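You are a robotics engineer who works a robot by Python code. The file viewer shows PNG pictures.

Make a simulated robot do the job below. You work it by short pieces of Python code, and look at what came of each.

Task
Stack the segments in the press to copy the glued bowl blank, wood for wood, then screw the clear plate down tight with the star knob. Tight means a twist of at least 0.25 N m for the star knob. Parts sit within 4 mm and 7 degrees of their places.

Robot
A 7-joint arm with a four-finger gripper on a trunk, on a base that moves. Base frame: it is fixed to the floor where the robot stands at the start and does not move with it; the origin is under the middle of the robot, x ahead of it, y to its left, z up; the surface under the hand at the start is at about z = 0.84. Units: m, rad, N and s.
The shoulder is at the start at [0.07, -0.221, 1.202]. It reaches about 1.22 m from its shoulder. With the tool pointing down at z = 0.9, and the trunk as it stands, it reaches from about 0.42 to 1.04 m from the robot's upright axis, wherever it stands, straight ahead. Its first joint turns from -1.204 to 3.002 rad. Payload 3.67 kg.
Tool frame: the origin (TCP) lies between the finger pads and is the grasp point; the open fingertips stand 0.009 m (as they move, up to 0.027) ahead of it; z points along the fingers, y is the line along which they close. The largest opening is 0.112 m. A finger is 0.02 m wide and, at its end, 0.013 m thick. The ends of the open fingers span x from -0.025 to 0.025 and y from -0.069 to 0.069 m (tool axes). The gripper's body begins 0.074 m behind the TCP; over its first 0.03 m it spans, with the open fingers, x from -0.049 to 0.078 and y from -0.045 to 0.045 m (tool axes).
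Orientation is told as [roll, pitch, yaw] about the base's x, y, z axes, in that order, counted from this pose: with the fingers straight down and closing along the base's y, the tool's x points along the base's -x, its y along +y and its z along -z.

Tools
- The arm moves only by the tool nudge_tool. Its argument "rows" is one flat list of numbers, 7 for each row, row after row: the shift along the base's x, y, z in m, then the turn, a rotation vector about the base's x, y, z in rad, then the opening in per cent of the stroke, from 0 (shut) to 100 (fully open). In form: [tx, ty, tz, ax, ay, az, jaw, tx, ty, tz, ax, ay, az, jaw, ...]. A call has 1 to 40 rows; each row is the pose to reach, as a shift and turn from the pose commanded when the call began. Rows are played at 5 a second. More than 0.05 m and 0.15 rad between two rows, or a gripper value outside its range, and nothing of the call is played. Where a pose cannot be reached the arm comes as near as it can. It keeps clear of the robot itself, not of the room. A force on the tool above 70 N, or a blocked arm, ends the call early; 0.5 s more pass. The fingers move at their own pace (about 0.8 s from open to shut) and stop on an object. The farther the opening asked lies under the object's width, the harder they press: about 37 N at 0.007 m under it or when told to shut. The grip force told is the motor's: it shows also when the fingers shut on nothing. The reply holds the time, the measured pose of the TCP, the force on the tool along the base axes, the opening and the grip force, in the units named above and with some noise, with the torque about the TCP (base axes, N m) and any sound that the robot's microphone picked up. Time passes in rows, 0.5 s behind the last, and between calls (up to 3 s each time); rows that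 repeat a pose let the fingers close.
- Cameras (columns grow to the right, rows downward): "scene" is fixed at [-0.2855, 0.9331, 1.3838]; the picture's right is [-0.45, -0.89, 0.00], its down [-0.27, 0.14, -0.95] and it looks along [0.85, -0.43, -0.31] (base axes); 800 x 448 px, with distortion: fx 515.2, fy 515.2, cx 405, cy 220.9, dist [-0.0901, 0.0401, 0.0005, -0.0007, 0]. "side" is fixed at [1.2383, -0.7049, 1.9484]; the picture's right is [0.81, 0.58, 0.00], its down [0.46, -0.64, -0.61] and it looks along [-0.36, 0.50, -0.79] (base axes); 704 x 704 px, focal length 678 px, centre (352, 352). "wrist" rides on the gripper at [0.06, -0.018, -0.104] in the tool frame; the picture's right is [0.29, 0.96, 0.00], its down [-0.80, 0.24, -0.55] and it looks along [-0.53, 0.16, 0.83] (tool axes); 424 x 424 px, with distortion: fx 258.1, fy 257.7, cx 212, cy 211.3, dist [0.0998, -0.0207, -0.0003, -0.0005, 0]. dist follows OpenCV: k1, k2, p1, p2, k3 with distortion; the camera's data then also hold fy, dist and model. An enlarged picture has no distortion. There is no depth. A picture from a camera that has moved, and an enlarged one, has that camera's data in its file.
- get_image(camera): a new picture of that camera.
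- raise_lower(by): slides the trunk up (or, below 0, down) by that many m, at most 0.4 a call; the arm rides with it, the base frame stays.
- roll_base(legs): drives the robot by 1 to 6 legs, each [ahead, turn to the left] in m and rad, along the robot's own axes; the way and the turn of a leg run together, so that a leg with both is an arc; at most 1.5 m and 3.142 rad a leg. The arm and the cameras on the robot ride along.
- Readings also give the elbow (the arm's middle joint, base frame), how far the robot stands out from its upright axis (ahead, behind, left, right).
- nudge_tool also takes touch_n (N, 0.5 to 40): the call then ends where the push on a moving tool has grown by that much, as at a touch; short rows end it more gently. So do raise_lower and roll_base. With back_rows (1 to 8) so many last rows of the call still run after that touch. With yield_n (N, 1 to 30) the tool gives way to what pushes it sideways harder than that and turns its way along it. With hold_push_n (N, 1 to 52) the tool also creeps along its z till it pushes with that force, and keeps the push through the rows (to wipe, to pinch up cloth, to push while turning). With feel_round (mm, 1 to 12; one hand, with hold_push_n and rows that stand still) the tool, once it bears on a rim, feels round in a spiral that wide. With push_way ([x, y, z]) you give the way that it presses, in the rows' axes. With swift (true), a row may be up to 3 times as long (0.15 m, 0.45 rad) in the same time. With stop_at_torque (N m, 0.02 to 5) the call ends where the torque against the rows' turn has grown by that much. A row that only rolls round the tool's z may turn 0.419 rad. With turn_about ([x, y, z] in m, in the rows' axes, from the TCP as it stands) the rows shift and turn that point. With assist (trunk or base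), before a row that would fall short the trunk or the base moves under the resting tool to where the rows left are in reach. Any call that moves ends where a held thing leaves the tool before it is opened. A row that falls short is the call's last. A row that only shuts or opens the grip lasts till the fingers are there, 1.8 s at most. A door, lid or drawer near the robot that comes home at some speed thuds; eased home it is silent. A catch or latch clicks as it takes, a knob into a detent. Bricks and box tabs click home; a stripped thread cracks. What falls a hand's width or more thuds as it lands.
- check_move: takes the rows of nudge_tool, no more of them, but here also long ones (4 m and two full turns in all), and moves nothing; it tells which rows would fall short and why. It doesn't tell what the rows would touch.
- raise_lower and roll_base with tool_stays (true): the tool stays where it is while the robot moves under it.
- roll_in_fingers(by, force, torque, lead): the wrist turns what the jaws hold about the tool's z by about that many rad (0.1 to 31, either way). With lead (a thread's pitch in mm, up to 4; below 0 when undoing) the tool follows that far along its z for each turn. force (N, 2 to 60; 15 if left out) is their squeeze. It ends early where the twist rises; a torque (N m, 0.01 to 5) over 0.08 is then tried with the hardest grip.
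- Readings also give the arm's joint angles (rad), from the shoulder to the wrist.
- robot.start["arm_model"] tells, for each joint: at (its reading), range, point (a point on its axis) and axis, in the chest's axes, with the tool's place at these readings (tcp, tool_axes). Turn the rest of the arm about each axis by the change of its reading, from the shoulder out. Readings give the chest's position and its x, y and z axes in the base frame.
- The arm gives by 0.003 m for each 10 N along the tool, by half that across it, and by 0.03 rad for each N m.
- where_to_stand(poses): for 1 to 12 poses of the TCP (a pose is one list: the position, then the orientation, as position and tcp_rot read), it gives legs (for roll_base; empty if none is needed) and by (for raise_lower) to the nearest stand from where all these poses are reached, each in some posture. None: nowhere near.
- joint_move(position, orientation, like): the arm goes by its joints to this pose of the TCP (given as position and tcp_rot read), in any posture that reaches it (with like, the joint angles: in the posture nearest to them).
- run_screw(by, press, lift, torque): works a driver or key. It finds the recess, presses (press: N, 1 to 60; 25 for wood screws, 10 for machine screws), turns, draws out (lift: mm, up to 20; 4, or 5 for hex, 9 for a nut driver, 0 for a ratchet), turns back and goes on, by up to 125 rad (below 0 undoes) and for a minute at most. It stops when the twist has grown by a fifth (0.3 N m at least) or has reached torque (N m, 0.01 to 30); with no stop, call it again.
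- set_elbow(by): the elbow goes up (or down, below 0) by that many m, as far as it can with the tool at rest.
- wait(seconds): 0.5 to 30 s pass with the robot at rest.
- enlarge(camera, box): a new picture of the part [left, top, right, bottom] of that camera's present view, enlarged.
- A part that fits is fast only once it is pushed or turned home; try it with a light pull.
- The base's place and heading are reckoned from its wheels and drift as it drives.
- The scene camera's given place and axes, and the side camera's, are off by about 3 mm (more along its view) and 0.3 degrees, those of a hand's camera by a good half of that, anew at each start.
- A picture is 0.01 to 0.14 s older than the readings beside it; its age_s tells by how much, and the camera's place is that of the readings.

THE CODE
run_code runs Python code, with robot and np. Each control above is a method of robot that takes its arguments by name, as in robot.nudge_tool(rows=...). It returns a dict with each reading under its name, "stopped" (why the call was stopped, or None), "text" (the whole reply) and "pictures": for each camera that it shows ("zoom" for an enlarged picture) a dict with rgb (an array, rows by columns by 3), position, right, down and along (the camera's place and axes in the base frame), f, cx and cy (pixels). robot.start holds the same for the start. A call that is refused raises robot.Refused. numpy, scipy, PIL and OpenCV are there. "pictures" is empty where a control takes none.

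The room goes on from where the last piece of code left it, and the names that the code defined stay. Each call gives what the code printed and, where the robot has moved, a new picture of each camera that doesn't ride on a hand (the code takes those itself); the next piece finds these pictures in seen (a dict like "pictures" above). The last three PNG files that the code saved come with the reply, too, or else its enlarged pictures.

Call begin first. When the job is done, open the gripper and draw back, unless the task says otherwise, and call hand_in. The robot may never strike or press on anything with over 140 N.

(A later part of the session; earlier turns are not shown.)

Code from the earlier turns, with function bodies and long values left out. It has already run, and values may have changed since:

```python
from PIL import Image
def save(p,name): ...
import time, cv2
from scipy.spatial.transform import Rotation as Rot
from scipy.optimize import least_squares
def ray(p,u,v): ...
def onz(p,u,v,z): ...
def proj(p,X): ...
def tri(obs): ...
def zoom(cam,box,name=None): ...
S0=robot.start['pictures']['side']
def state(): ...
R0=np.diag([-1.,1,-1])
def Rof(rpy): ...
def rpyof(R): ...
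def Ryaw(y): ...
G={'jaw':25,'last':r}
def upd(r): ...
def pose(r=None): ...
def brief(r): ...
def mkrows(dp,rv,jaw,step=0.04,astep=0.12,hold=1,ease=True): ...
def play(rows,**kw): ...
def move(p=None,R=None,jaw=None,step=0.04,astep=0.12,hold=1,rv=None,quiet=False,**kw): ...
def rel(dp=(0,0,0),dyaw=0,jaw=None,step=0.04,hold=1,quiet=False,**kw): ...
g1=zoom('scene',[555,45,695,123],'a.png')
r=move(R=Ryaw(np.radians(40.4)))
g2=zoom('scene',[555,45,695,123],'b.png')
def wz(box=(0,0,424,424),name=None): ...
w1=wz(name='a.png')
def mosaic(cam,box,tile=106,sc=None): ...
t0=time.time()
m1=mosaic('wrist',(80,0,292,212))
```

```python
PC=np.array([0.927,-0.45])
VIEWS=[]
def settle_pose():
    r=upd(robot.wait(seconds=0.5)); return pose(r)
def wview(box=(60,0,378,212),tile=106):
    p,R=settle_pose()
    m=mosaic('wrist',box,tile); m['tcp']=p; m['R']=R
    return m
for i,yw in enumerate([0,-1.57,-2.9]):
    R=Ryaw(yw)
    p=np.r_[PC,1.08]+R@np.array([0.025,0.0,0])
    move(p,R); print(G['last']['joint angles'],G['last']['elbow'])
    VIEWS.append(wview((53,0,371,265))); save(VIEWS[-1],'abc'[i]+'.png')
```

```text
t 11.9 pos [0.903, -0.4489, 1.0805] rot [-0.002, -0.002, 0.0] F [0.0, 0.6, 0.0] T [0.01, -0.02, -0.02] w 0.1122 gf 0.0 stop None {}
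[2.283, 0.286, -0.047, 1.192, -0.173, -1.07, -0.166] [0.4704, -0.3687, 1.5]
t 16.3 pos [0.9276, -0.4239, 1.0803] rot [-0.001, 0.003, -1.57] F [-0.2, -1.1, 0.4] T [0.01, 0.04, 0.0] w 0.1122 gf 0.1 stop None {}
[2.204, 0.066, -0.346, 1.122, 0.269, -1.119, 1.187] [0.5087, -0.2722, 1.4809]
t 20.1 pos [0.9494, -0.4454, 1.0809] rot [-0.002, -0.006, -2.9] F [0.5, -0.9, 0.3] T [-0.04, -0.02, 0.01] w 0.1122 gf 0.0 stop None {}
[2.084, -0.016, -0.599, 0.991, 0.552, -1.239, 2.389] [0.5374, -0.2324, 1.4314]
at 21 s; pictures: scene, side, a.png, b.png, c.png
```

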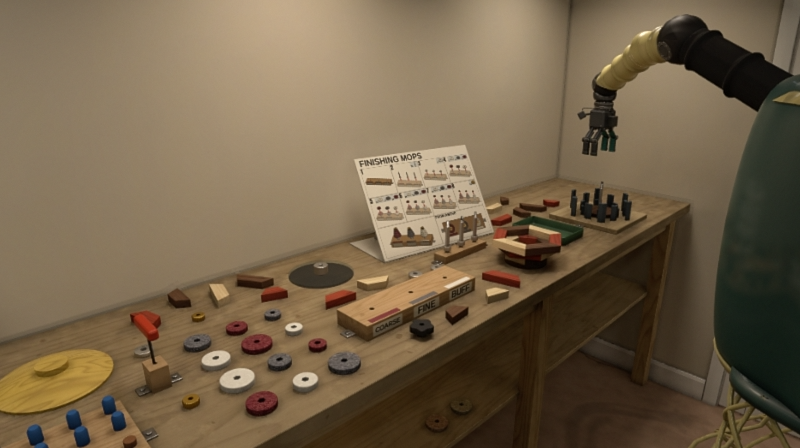

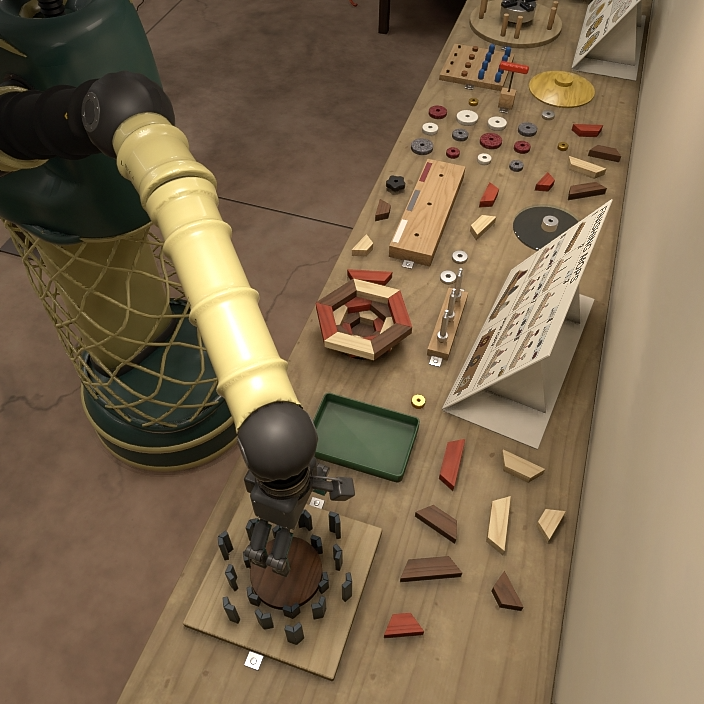

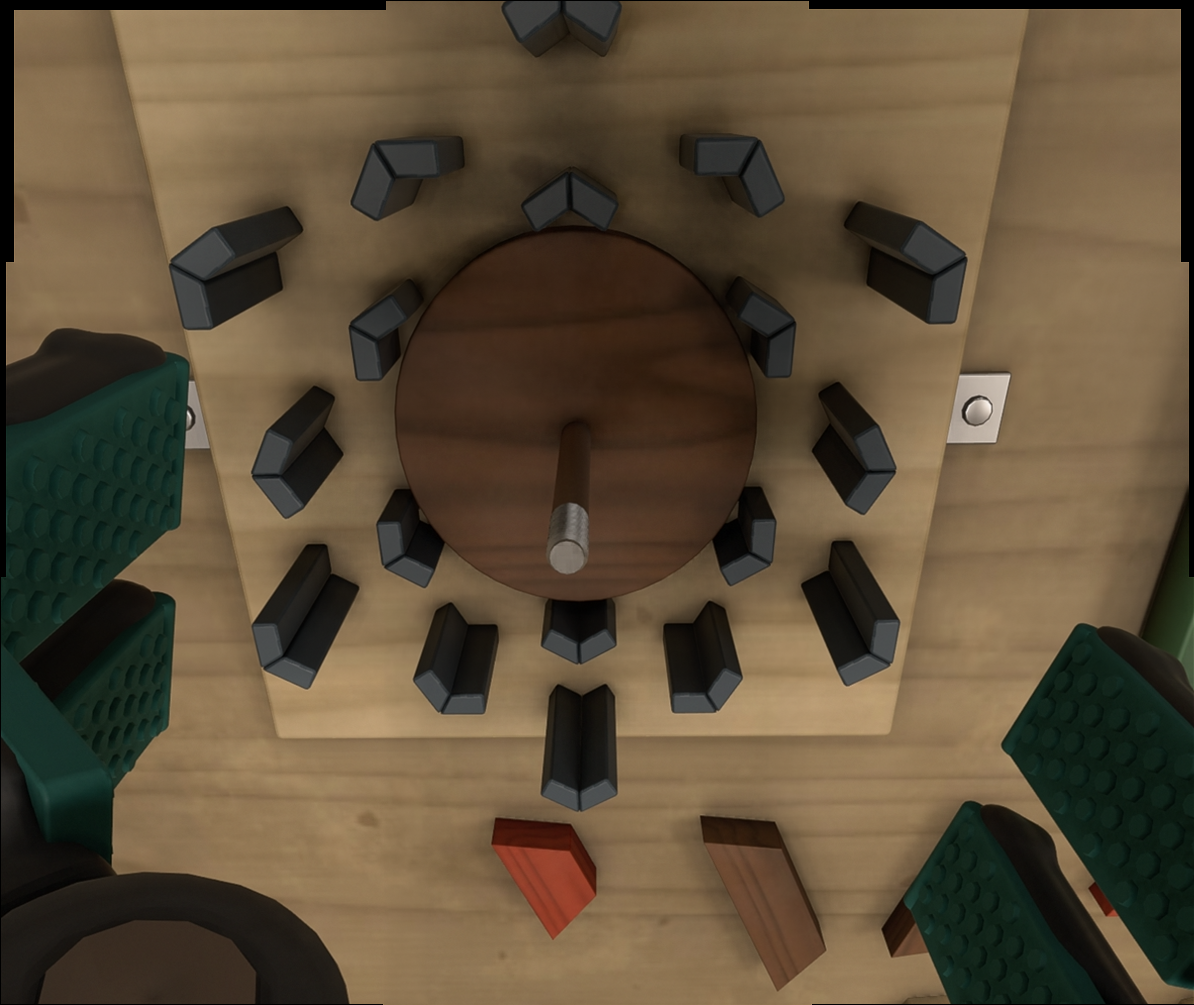

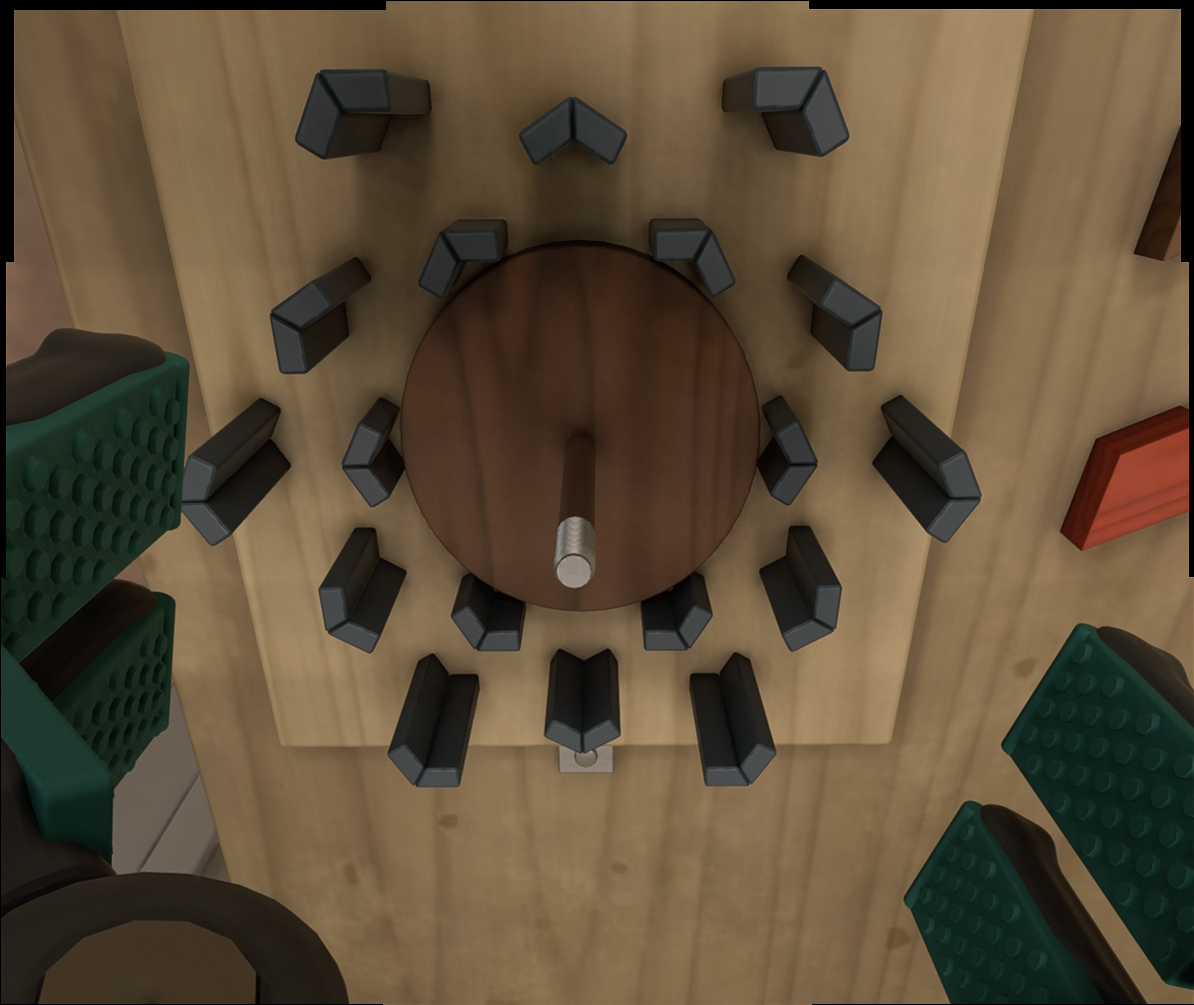

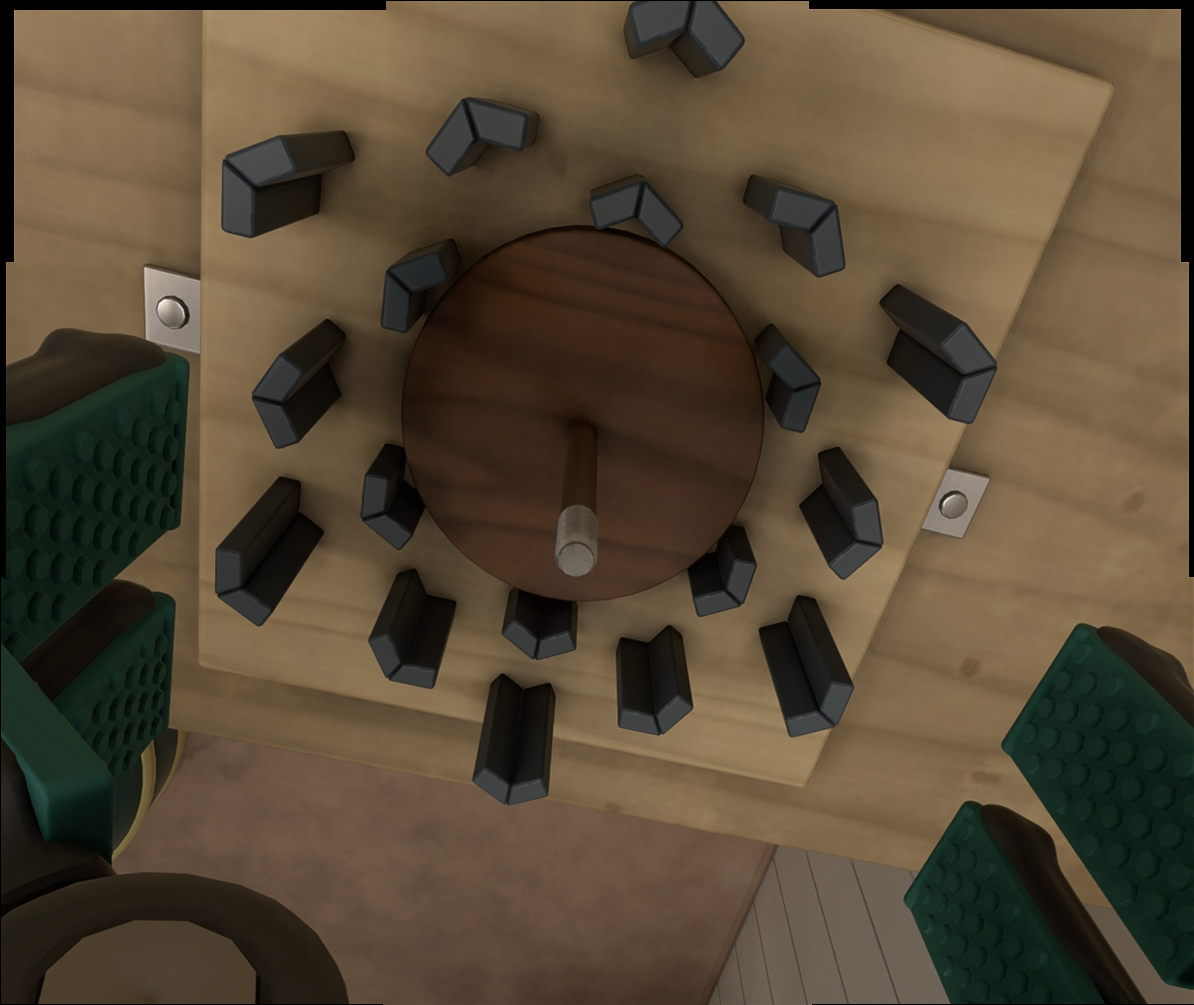

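```python
OB=[{(1,0):(579,663),(1,60):(773,562),(1,120):(795,321),(1,180):(571,168),(1,240):(350,323),(1,300):(381,564),
(2,30):(716,711),(2,90):(895,469),(2,150):(757,135),(2,210):(377,140),(2,270):(252,474),(2,330):(442,713),
(3,0):(580,811),(3,60):(891,665),(3,120):(966,258),(3,240):(170,265),(3,300):(263,669),(0,0):(567,557)},
{(1,0):(817,464),(1,60):(709,224),(1,120):(445,226),(1,180):(343,466),(1,240):(481,649),(1,300):(684,648),
(2,30):(882,312),(2,90):(573,96),(2,150):(271,316),(2,210):(327,632),(2,270):(583,752),(2,330):(836,629),
(3,0):(981,497),(3,60):(822,68),(3,120):(321,71),(3,180):(183,502),(3,240):(419,786),(3,300):(747,785),(0,0):(574,571)},
{(1,0):(641,175),(1,60):(385,276),(1,120):(362,515),(1,180):(537,659),(1,240):(741,603),(1,300):(820,382),
(2,30):(467,98),(2,90):(253,398),(2,150):(391,682),(2,210):(660,735),(2,270):(882,546),(2,330):(835,201),
(3,60):(223,159),(3,120):(219,595),(3,180):(508,804),(3,240):(835,726),(3,300):(996,365),(0,0):(576,558)}]
def camR(p): return np.stack([p['right'],p['down'],p['along']],1)
def perturb(p,d,a):
    # d, a in camera axes
    Rc=camR(p); q=dict(p); q['position']=np.array(p['position'])+Rc@d; Rn=Rc@Rot.from_rotvec(a).as_matrix()
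    q['right'],q['down'],q['along']=Rn.T; return q
for v in VIEWS:
    print(v['R'].T@(v['position']-v['tcp']),(v['R'].T@camR(v)).T.round(4).tolist())
def mpt(x,k):
    ring,a=k; R_=[0,x[3],x[4],x[5]][ring]; z=[x[9],x[6],x[7],x[8]][ring]; a=np.radians(a)+x[2]
    return np.array([x[0]+R_*np.cos(a),x[1]+R_*np.sin(a),z])
def res(x):
    out=[]
    for i,(v,o) in enumerate(zip(VIEWS,OB)):
        e=x[16+6*i:22+6*i]
        q=perturb(v,x[10:13]+e[:3],x[13:16]+e[3:])
        out+=list((proj(q,[mpt(x,k) for k in o])-np.array(list(o.values()))).ravel()/1.0)
        out+=list(e[:3]/0.0003)+list(e[3:]/0.001)
    out+=list(x[10:13]/0.002)+list(x[13:16]/0.003)
    return np.array(out)
x0=np.r_[0.927,-0.45,0.295,0.07,0.09,0.11,0.89,0.91,0.93,0.975,np.zeros(24)]
s=least_squares(res,x0,loss='soft_l1',x_scale=0.001); print(s.x[:10],s.x[10:16],s.x[16:].reshape(3,6),np.std(s.fun))
print(np.sqrt(np.diag(np.linalg.inv(s.jac.T@s.jac)))[:16])
XP=s.x.copy()
```

```text
[ 0.06   -0.0183 -0.1035] [[0.2877, 0.9578, -0.0003], [-0.7981, 0.2395, -0.5527], [-0.5293, 0.1592, 0.8333]]
[ 0.0596 -0.0186 -0.1032] [[0.2894, 0.9572, 0.0002], [-0.7972, 0.2412, -0.5533], [-0.5296, 0.16, 0.833]]
[ 0.0612 -0.0177 -0.1028] [[0.2886, 0.9575, -0.0001], [-0.7973, 0.2402, -0.5537], [-0.5301, 0.1599, 0.8327]]
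[ 0.9273 -0.4512  0.3003  0.0741  0.0937  0.1132  0.8834  0.9051  0.9183  0.9698] [-0.0018 -0.0001 -0.0002 -0.0003 -0.0007 -0.0001] [[ 0.0001 -0.     -0.0001 -0.0003  0.0006 -0.0003]
 [-0.0001  0.0002  0.0001 -0.0005 -0.0003 -0.0003]
 [-0.     -0.0002 -0.      0.001  -0.0003  0.0006]] 1.8429664196683506
[0.0003 0.0003 0.0032 0.0018 0.0023 0.0027 0.0077 0.0071 0.0068 0.0055 0.0006 0.002  0.002  0.0021 0.0021 0.0026]
at 21 s; pictures: none, as the robot has not moved
```

```python
for i,yw in enumerate([-2.6,0.5]):
    R=Ryaw(yw)
    p=np.r_[PC,1.03]+R@np.array([0.13,0.03,0])
    if i==1:
        move([0.9,-0.47,1.09],Ryaw(-1.0))
        move(np.r_[p[:2],1.06],R)
    print(p)
    move(p,R)
    VIEWS.append(wview((53,53,371,318))); save(VIEWS[-1],'abc'[i]+'.png')
move([0.72,-0.3,1.15],Ryaw(0.3))
SP=mosaic('side',(170,470,400,700),tile=115); CP=zoom('scene',[540,165,674,240])
```

```text
[ 1.0539 -0.4087  1.03  ]
t 23.2 pos [1.0539, -0.4077, 1.0306] rot [-0.002, 0.007, -2.602] F [0.1, 0.3, -0.1] T [0.02, 0.04, -0.02] w 0.1118 gf 0.0 stop None {}
t 28.0 pos [0.9006, -0.4713, 1.0894] rot [0.005, -0.002, -0.999] F [0.0, 0.2, 0.2] T [0.01, 0.01, 0.0] w 0.1118 gf 0.1 stop None {}
t 31.7 pos [0.7978, -0.4849, 1.0611] rot [-0.002, -0.004, 0.503] F [0.3, 0.0, -0.3] T [-0.01, -0.02, -0.02] w 0.1118 gf 0.0 stop None {}
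[ 0.7985 -0.486   1.03  ]
t 33.1 pos [0.7984, -0.486, 1.029] rot [0.0, -0.005, 0.493] F [0.2, 0.4, 0.3] T [-0.01, 0.03, -0.02] w 0.112 gf 0.1 stop None {}
t 35.8 pos [0.7169, -0.2987, 1.1505] rot [-0.004, 0.005, 0.308] F [-0.1, -0.3, -1.1] T [0.01, -0.03, -0.02] w 0.1119 gf 0.1 stop None {}
at 36 s; pictures: scene, side, a.png, b.png
```

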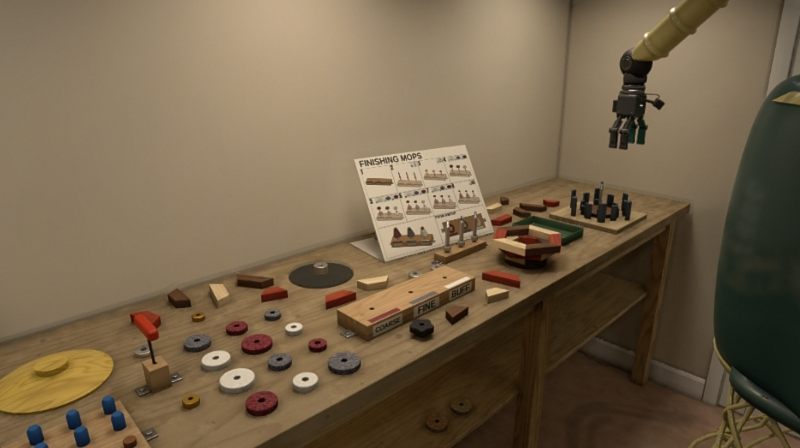

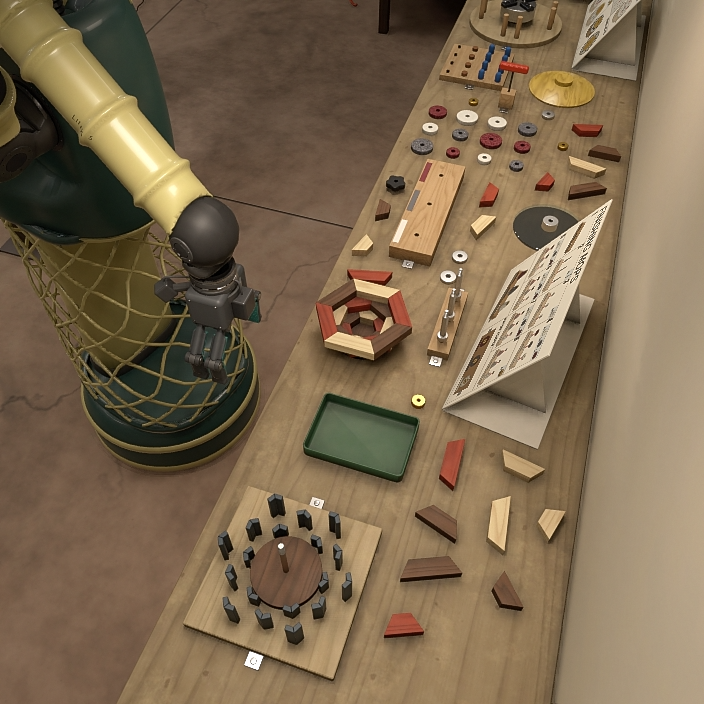

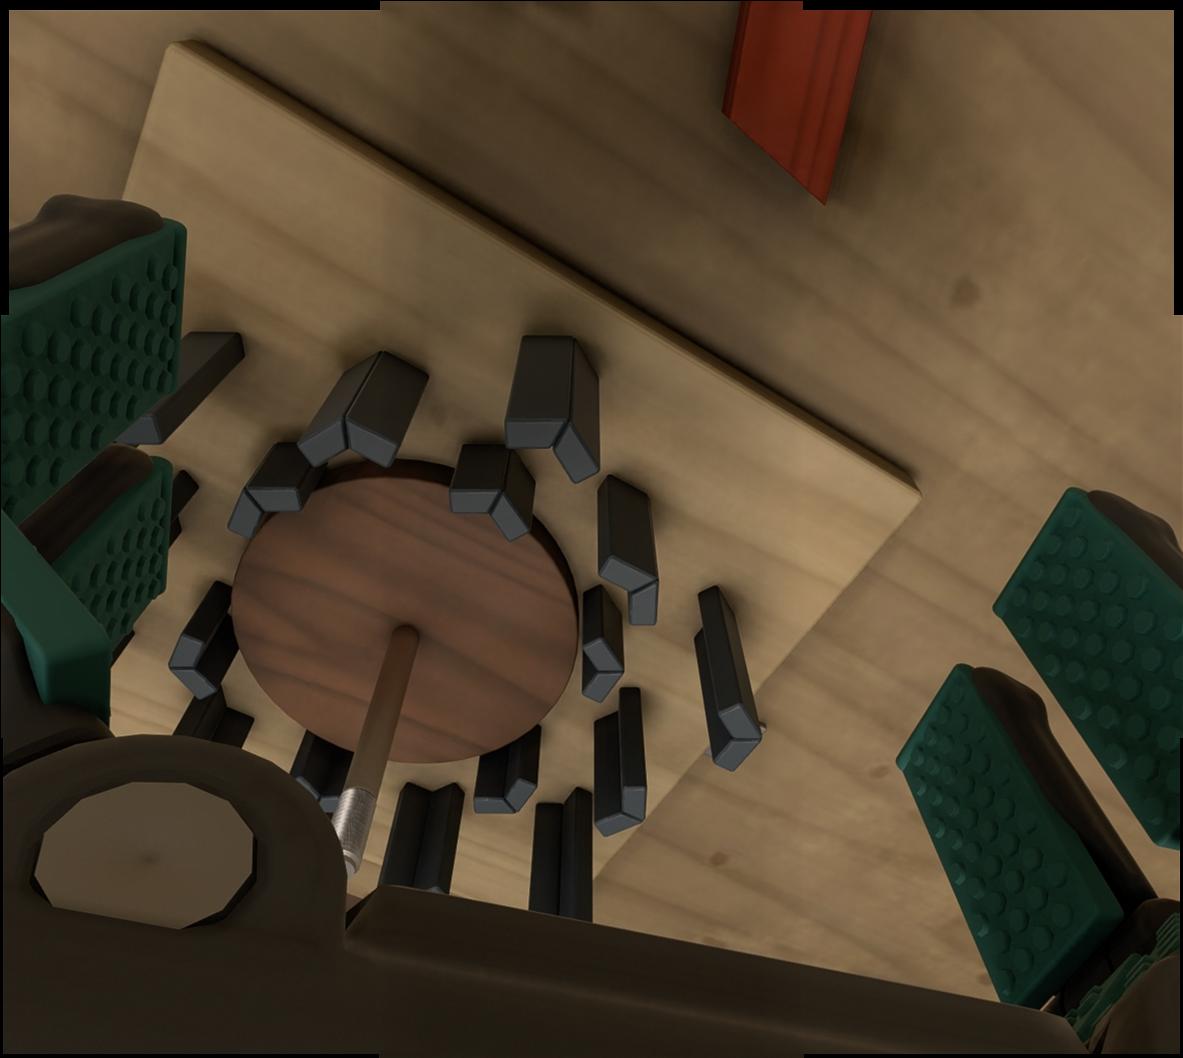

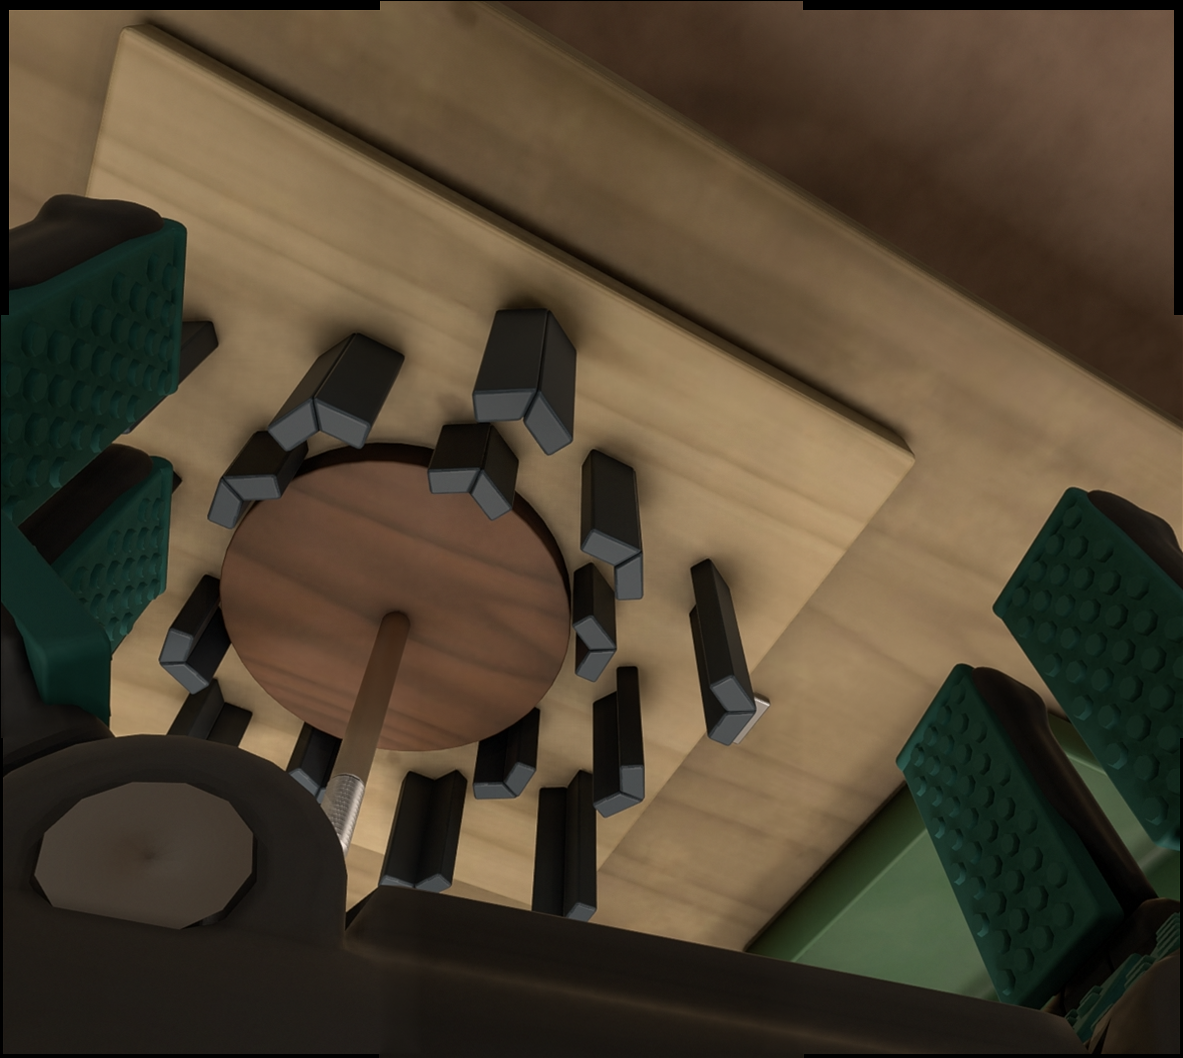

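```python
from scipy.ndimage import map_coordinates
v=VIEWS[3]
_poly=np.array([(-900,300),(0,228),(42,190),(115,190),(195,218),(190,400),(155,440),(182,458),(176,592),(118,662),(118,724),(232,735),(332,795),(355,868),(380,875),(985,990),(888,760),(958,656),(1010,655),(985,605),(1068,480),(1132,490),(1195,555),(1900,900),(1900,2500),(-900,2500)],float)
OPENMASK=((_poly-[v['cx'],v['cy']])/v['f']).astype(np.float32)
from matplotlib.path import Path as MPath
```

```text
Traceback (most recent call last):
  File "code12", line 6, in <module>
    from matplotlib.path import Path as MPath
ModuleNotFoundError: No module named 'matplotlib'
at 36 s; pictures: none, as the robot has not moved
```

```python
def prep(p,maskpoly=None,sig=1.0):
    im=p['rgb'].astype(np.float32)
    p['_im']=cv2.GaussianBlur(np.sqrt(im+4)*12,(0,0),sig)
    ok=(p['rgb'].max(2)>0).astype(np.uint8)
    ok=cv2.morphologyEx(ok,cv2.MORPH_CLOSE,np.ones((3,3),np.uint8))
    if maskpoly is not None:
        cv2.fillPoly(ok,[np.round(maskpoly*p['f']+[p['cx'],p['cy']]).astype(np.int32)],0)
    ok[:2]=0;ok[-2:]=0;ok[:,:2]=0;ok[:,-2:]=0
    p['_ok']=cv2.erode(ok,np.ones((9,9),np.uint8))
    return p
def ccw(P):
    P=np.asarray(P,float); a=np.sum(P[:,0]*np.roll(P[:,1],-1)-P[:,1]*np.roll(P[:,0],-1))
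    return P if a>0 else P[::-1]
def hidden(X,o,prisms,eps=0.0003):
    D=o-X; hid=np.zeros(len(X),bool)
    for P,z0,z1 in prisms:
        P=ccw(P); E=np.roll(P,-1,0)-P; N=np.stack([E[:,1],-E[:,0]],1); N/=np.linalg.norm(N,axis=1)[:,None]
        Ns=np.vstack([np.c_[N,np.zeros(len(N))],[0,0,1],[0,0,-1]]); ds=np.r_[(N*P).sum(1),z1,-z0]-eps
        a=D@Ns.T; b=ds-X@Ns.T
        with np.errstate(divide='ignore',invalid='ignore'):
            t=b/a
        lo=np.where(a<0,t,-np.inf).max(1); hi=np.where(a>0,t,np.inf).min(1)
        par=((np.abs(a)<1e-12)&(b<0)).any(1)
        hid|=(np.maximum(lo,0)<np.minimum(hi,1))&~par
    return hid
def pedges(P,z0,z1,top=True,vert=True,bot=True,skip=(),vskip=()):
    n=len(P);E=[]
    for i in range(n):
        a,b=P[i],P[(i+1)%n]
        if i not in skip:
            if top:E.append([np.r_[a,z1],np.r_[b,z1]])
            if bot:E.append([np.r_[a,z0],np.r_[b,z0]])
        if vert and i not in vskip:E.append([np.r_[a,z0],np.r_[a,z1]])
    return E
def measure(p,E,prisms,rng,ds=0.002,thr=2.0,trim=0.15):
    E=np.asarray(E); L=np.linalg.norm(E[:,1]-E[:,0],axis=1)
    ns=np.maximum(1,(L/ds).astype(int)); idx=np.repeat(np.arange(len(E)),ns)
    tt=np.concatenate([trim+(1-2*trim)*(np.arange(n)+.5)/n for n in ns])
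    X=E[idx,0]+(E[idx,1]-E[idx,0])*tt[:,None]
    uv=proj(p,X); d=proj(p,X+(E[idx,1]-E[idx,0])/L[idx,None]*0.001)-uv; ln=np.linalg.norm(d,axis=1); d/=np.maximum(ln,1e-9)[:,None]
    H,W=p['_ok'].shape
    k=(uv[:,0]>3)&(uv[:,0]<W-3)&(uv[:,1]>3)&(uv[:,1]<H-3)&(ln>0.25*np.median(ln))&((X-p['position'])@p['along']>0.02)
    k[k]&=p['_ok'][uv[k,1].astype(int),uv[k,0].astype(int)]>0
    k[k]&=~hidden(X[k],np.array(p['position']),prisms)
    idx,tt,uv,d=idx[k],tt[k],uv[k],d[k]; nn=np.stack([-d[:,1],d[:,0]],1)
    if len(idx)==0: return idx,tt,uv,nn,np.zeros(0)
    s=np.arange(-rng-1,rng+1.01,0.5); prof=0
    for off in(-1.5,0,1.5):
        Q=uv[:,None]+nn[:,None]*s[None,:,None]+d[:,None]*off-0.5
        prof=prof+np.stack([map_coordinates(p['_im'][...,c],[Q[...,1],Q[...,0]],order=1,mode='nearest') for c in range(3)],-1)/3
    g=np.linalg.norm(prof[:,2:]-prof[:,:-2],axis=2); sc=s[1:-1]
    gw=g*np.exp(-0.5*(sc/(rng*0.9))**2)
    pk=np.zeros_like(g,bool); pk[:,1:-1]=(g[:,1:-1]>=g[:,2:])&(g[:,1:-1]>=g[:,:-2])
    j=np.argmax(gw*pk,1).clip(1,len(sc)-2); ar=np.arange(len(j)); a,b,c=g[ar,j-1],g[ar,j],g[ar,j+1]
    off=sc[j]+0.5*np.clip(0.5*(a-c)/np.minimum(a-2*b+c,-1e-6),-1,1)
    k=(b>thr)&pk[ar,j]
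    return idx[k],tt[k],(uv+nn*off[:,None])[k],nn[k],np.minimum(b[k]/8,1)**0.5
def edgefit(model,x0,cams,views,prior=None,rngs=(10,6,4,3),xs=0.001,ds=0.002,thr=2.0,verbose=False):
    # model(x)->(edges,prisms); cams(x,i)->camera
    x=np.array(x0,float)
    for rng in rngs:
        E,PR=model(x)
        M=[measure(cams(x,i),E,PR,rng,ds,thr) for i in range(len(views))]
        def f(x):
            E=np.asarray(model(x)[0]); out=[]
            for i,(idx,tt,tg,nn,w) in enumerate(M):
                if len(idx)==0: continue
                X=E[idx,0]+(E[idx,1]-E[idx,0])*tt[:,None]
                out.append(((proj(cams(x,i),X)-tg)*nn).sum(1)*w)
            o=np.concatenate(out); c=max(0.7,rng/4)
            o=np.sign(o)*c*np.sqrt(np.log1p((o/c)**2))
            return np.r_[o,prior(x)] if prior else o
        s=least_squares(f,x,x_scale=xs,max_nfev=12,diff_step=None); x=s.x
        if verbose: print(rng,[len(m[0]) for m in M],np.std(s.fun).round(3))
    return x,dict(n=[len(m[0]) for m in M],rms=float(np.std(s.fun)),jac=s.jac)
def draw(p,E,PR,name=None,col=(0,255,0),im=None,crop=None,up=1):
    im=np.ascontiguousarray(p['rgb'].copy()) if im is None else im
    if up!=1: im=cv2.resize(im,None,fx=up,fy=up,interpolation=cv2.INTER_CUBIC)
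    E=np.asarray(E); L=np.linalg.norm(E[:,1]-E[:,0],axis=1)
    X=np.vstack([np.linspace(e[0],e[1],max(2,int(l/0.0012))) for e,l in zip(E,L)])
    X=X[~hidden(X,np.array(p['position']),PR)]
    for u,v in proj(p,X)*up:
        if 0<=u<im.shape[1]-1 and 0<=v<im.shape[0]-1: im[int(v),int(u)]=col; 
    if crop is not None:
        c=np.array(crop)*up; im=im[int(c[1]):int(c[3]),int(c[0]):int(c[2])]
    if name: Image.fromarray(im).save(name)
    return im
def uv_(a): return np.array([np.cos(a),np.sin(a)])
def circ(c,r,n=36): return np.array([c+r*uv_(a) for a in np.arange(n)*2*np.pi/n])
def press_model(x,rod=True):
    # cx,cy,phi,Ri1..3,z1..3,zboard,zdisc,rdisc,arm,th,zrod,rrod
    c=x[:2];E=[];PR=[]
    for ring in range(3):
        for k in range(6):
            a=x[2]+np.pi/3*k+(np.pi/6 if ring==1 else 0); A=c+x[3+ring]*uv_(a); D=A+x[13]/np.cos(np.pi/6)*uv_(a)
            for sg in(1,-1):
                B=A+x[12]*uv_(a+sg*2*np.pi/3); C=B+x[13]*uv_(a+sg*np.pi/6)
                P=np.array([A,B,C,D]); PR.append((P,x[9],x[6+ring]))
                E+=pedges(P,x[9],x[6+ring],skip=(3,),vskip=(0,) if sg==1 else (0,3))
    P=circ(c,x[11],48); PR.append((P,x[9],x[10])); E+=pedges(P,x[9],x[10],vert=False,bot=False)
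    P=circ(c,x[15],12); PR.append((P,x[9],x[14])); E+=pedges(P,x[9],x[14],vert=False,bot=False)
    return E,PR
for v in VIEWS: prep(v,OPENMASK)
prep(SP);prep(CP)
ALL=VIEWS+[SP,CP]
def cams(x,i):
    e=x[22+6*i:28+6*i]
    if i<len(VIEWS): return perturb(ALL[i],x[16:19]+e[:3],x[19:22]+e[3:])
    return perturb(ALL[i],e[:3],e[3:])
def prior(x):
    o=[x[16:19]/0.002,x[19:22]/0.003]
    for i in range(len(ALL)):
        e=x[22+6*i:28+6*i]; o+=[e[:3]/(0.0003 if i<len(VIEWS) else 0.003),e[3:]/(0.001 if i<len(VIEWS) else 0.005)]
    return 3*np.concatenate(o)
x0=np.r_[0.9273,-0.4512,0.3003,0.064,0.0835,0.103,0.886,0.906,0.922,0.856,0.868,0.06,0.013,0.008,0.972,0.004,XP[10:16],np.zeros(6*len(ALL))]
for i,n in zip((3,5,6),'abc'): draw(cams(x0,i),*press_model(x0),n+'.png')
```

```text
at 36 s; pictures: a.png, b.png, c.png
```

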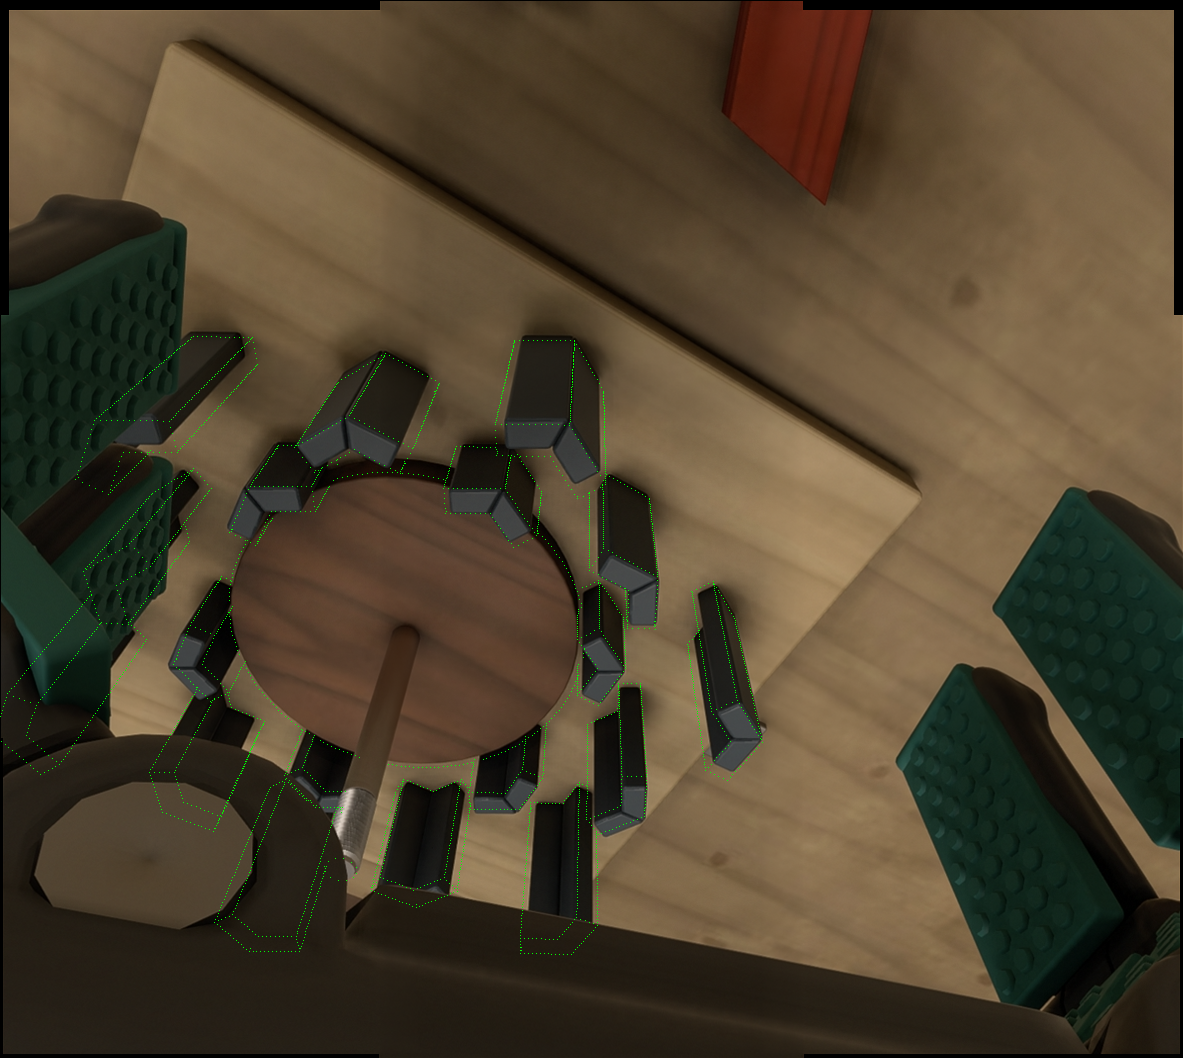

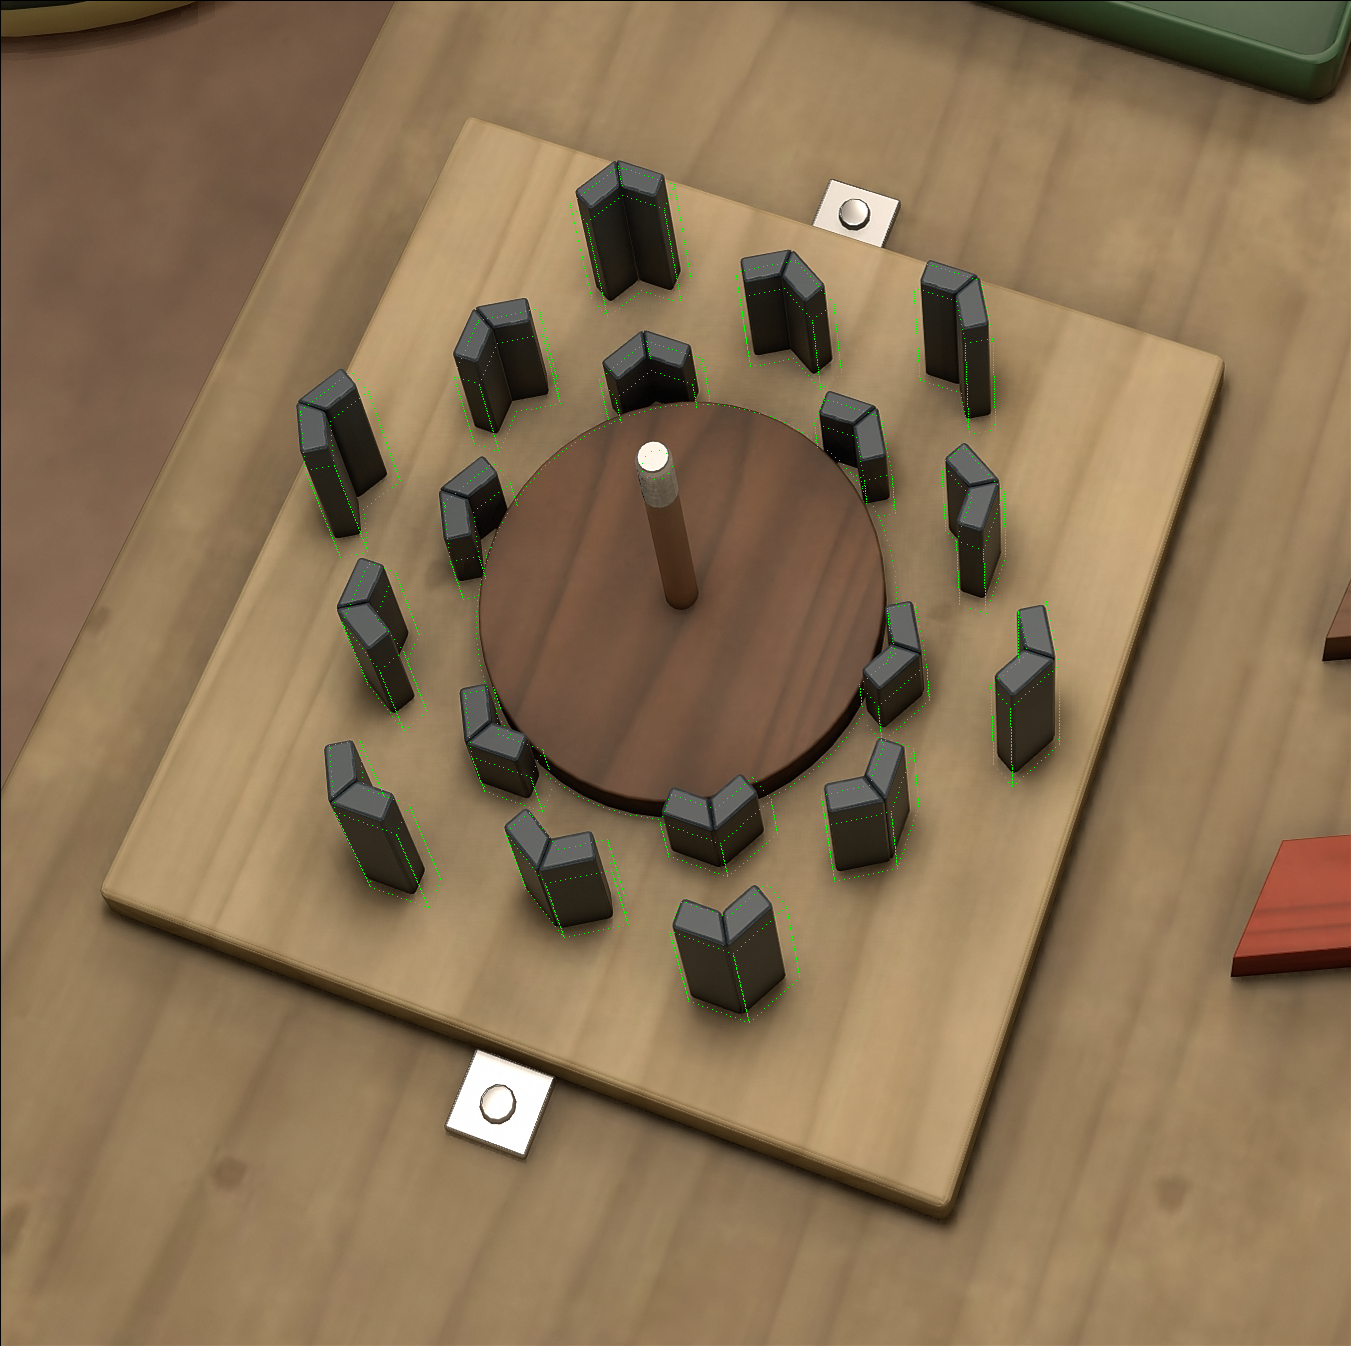

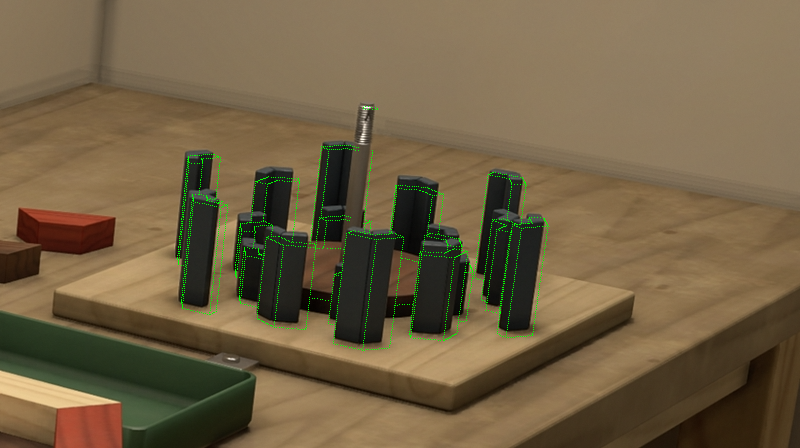

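```python
x0[12]=0.011; x0[11]=0.058; x0[15]=0.005
x0[22+30:22+33]=[0.001,0.003,0]; x0[22+36:22+39]=[0.001,0.001,0]
t0=time.time()
XP,info=edgefit(press_model,x0,cams,ALL,prior,rngs=(14,10,7,5,3),ds=0.004,verbose=True)
print(time.time()-t0); print(XP[:16]); print(XP[16:22]); print(XP[22:].reshape(-1,6))
for i,n in zip((3,5,6),'abc'): draw(cams(XP,i),*press_model(XP),n+'.png')
```

```text
14 [1049, 1063, 1053, 718, 707, 1148, 752] 2.195
10 [1069, 1084, 1071, 730, 723, 1171, 766] 1.487
7 [1070, 1084, 1075, 732, 724, 1172, 762] 1.063
5 [1072, 1085, 1076, 732, 724, 1173, 761] 0.835
3 [1061, 1065, 1073, 729, 726, 1165, 756] 0.617
34.291064977645874
[ 0.9275 -0.4512  0.2975  0.0645  0.0841  0.1036  0.8897  0.9098  0.9222  0.8569  0.8702  0.0579  0.0107  0.0075  0.9731  0.0041]
[-0.0014  0.0007  0.0002 -0.0018 -0.0016  0.0012]
[[-0.0001  0.     -0.0001 -0.0001 -0.0002  0.    ]
 [-0.0001  0.0001  0.     -0.0004 -0.0003  0.0001]
 [-0.0002 -0.0004 -0.0001  0.0013 -0.0005  0.    ]
 [ 0.0001  0.0001  0.0004  0.      0.0006  0.0002]
 [ 0.0002  0.0003 -0.0003 -0.001   0.0003 -0.0002]
 [ 0.0007  0.0014 -0.0007 -0.0003 -0.0001 -0.0027]
 [ 0.0023  0.0006 -0.0018 -0.0014 -0.0006 -0.0005]]
at 36 s; pictures: a.png, b.png, c.png
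```

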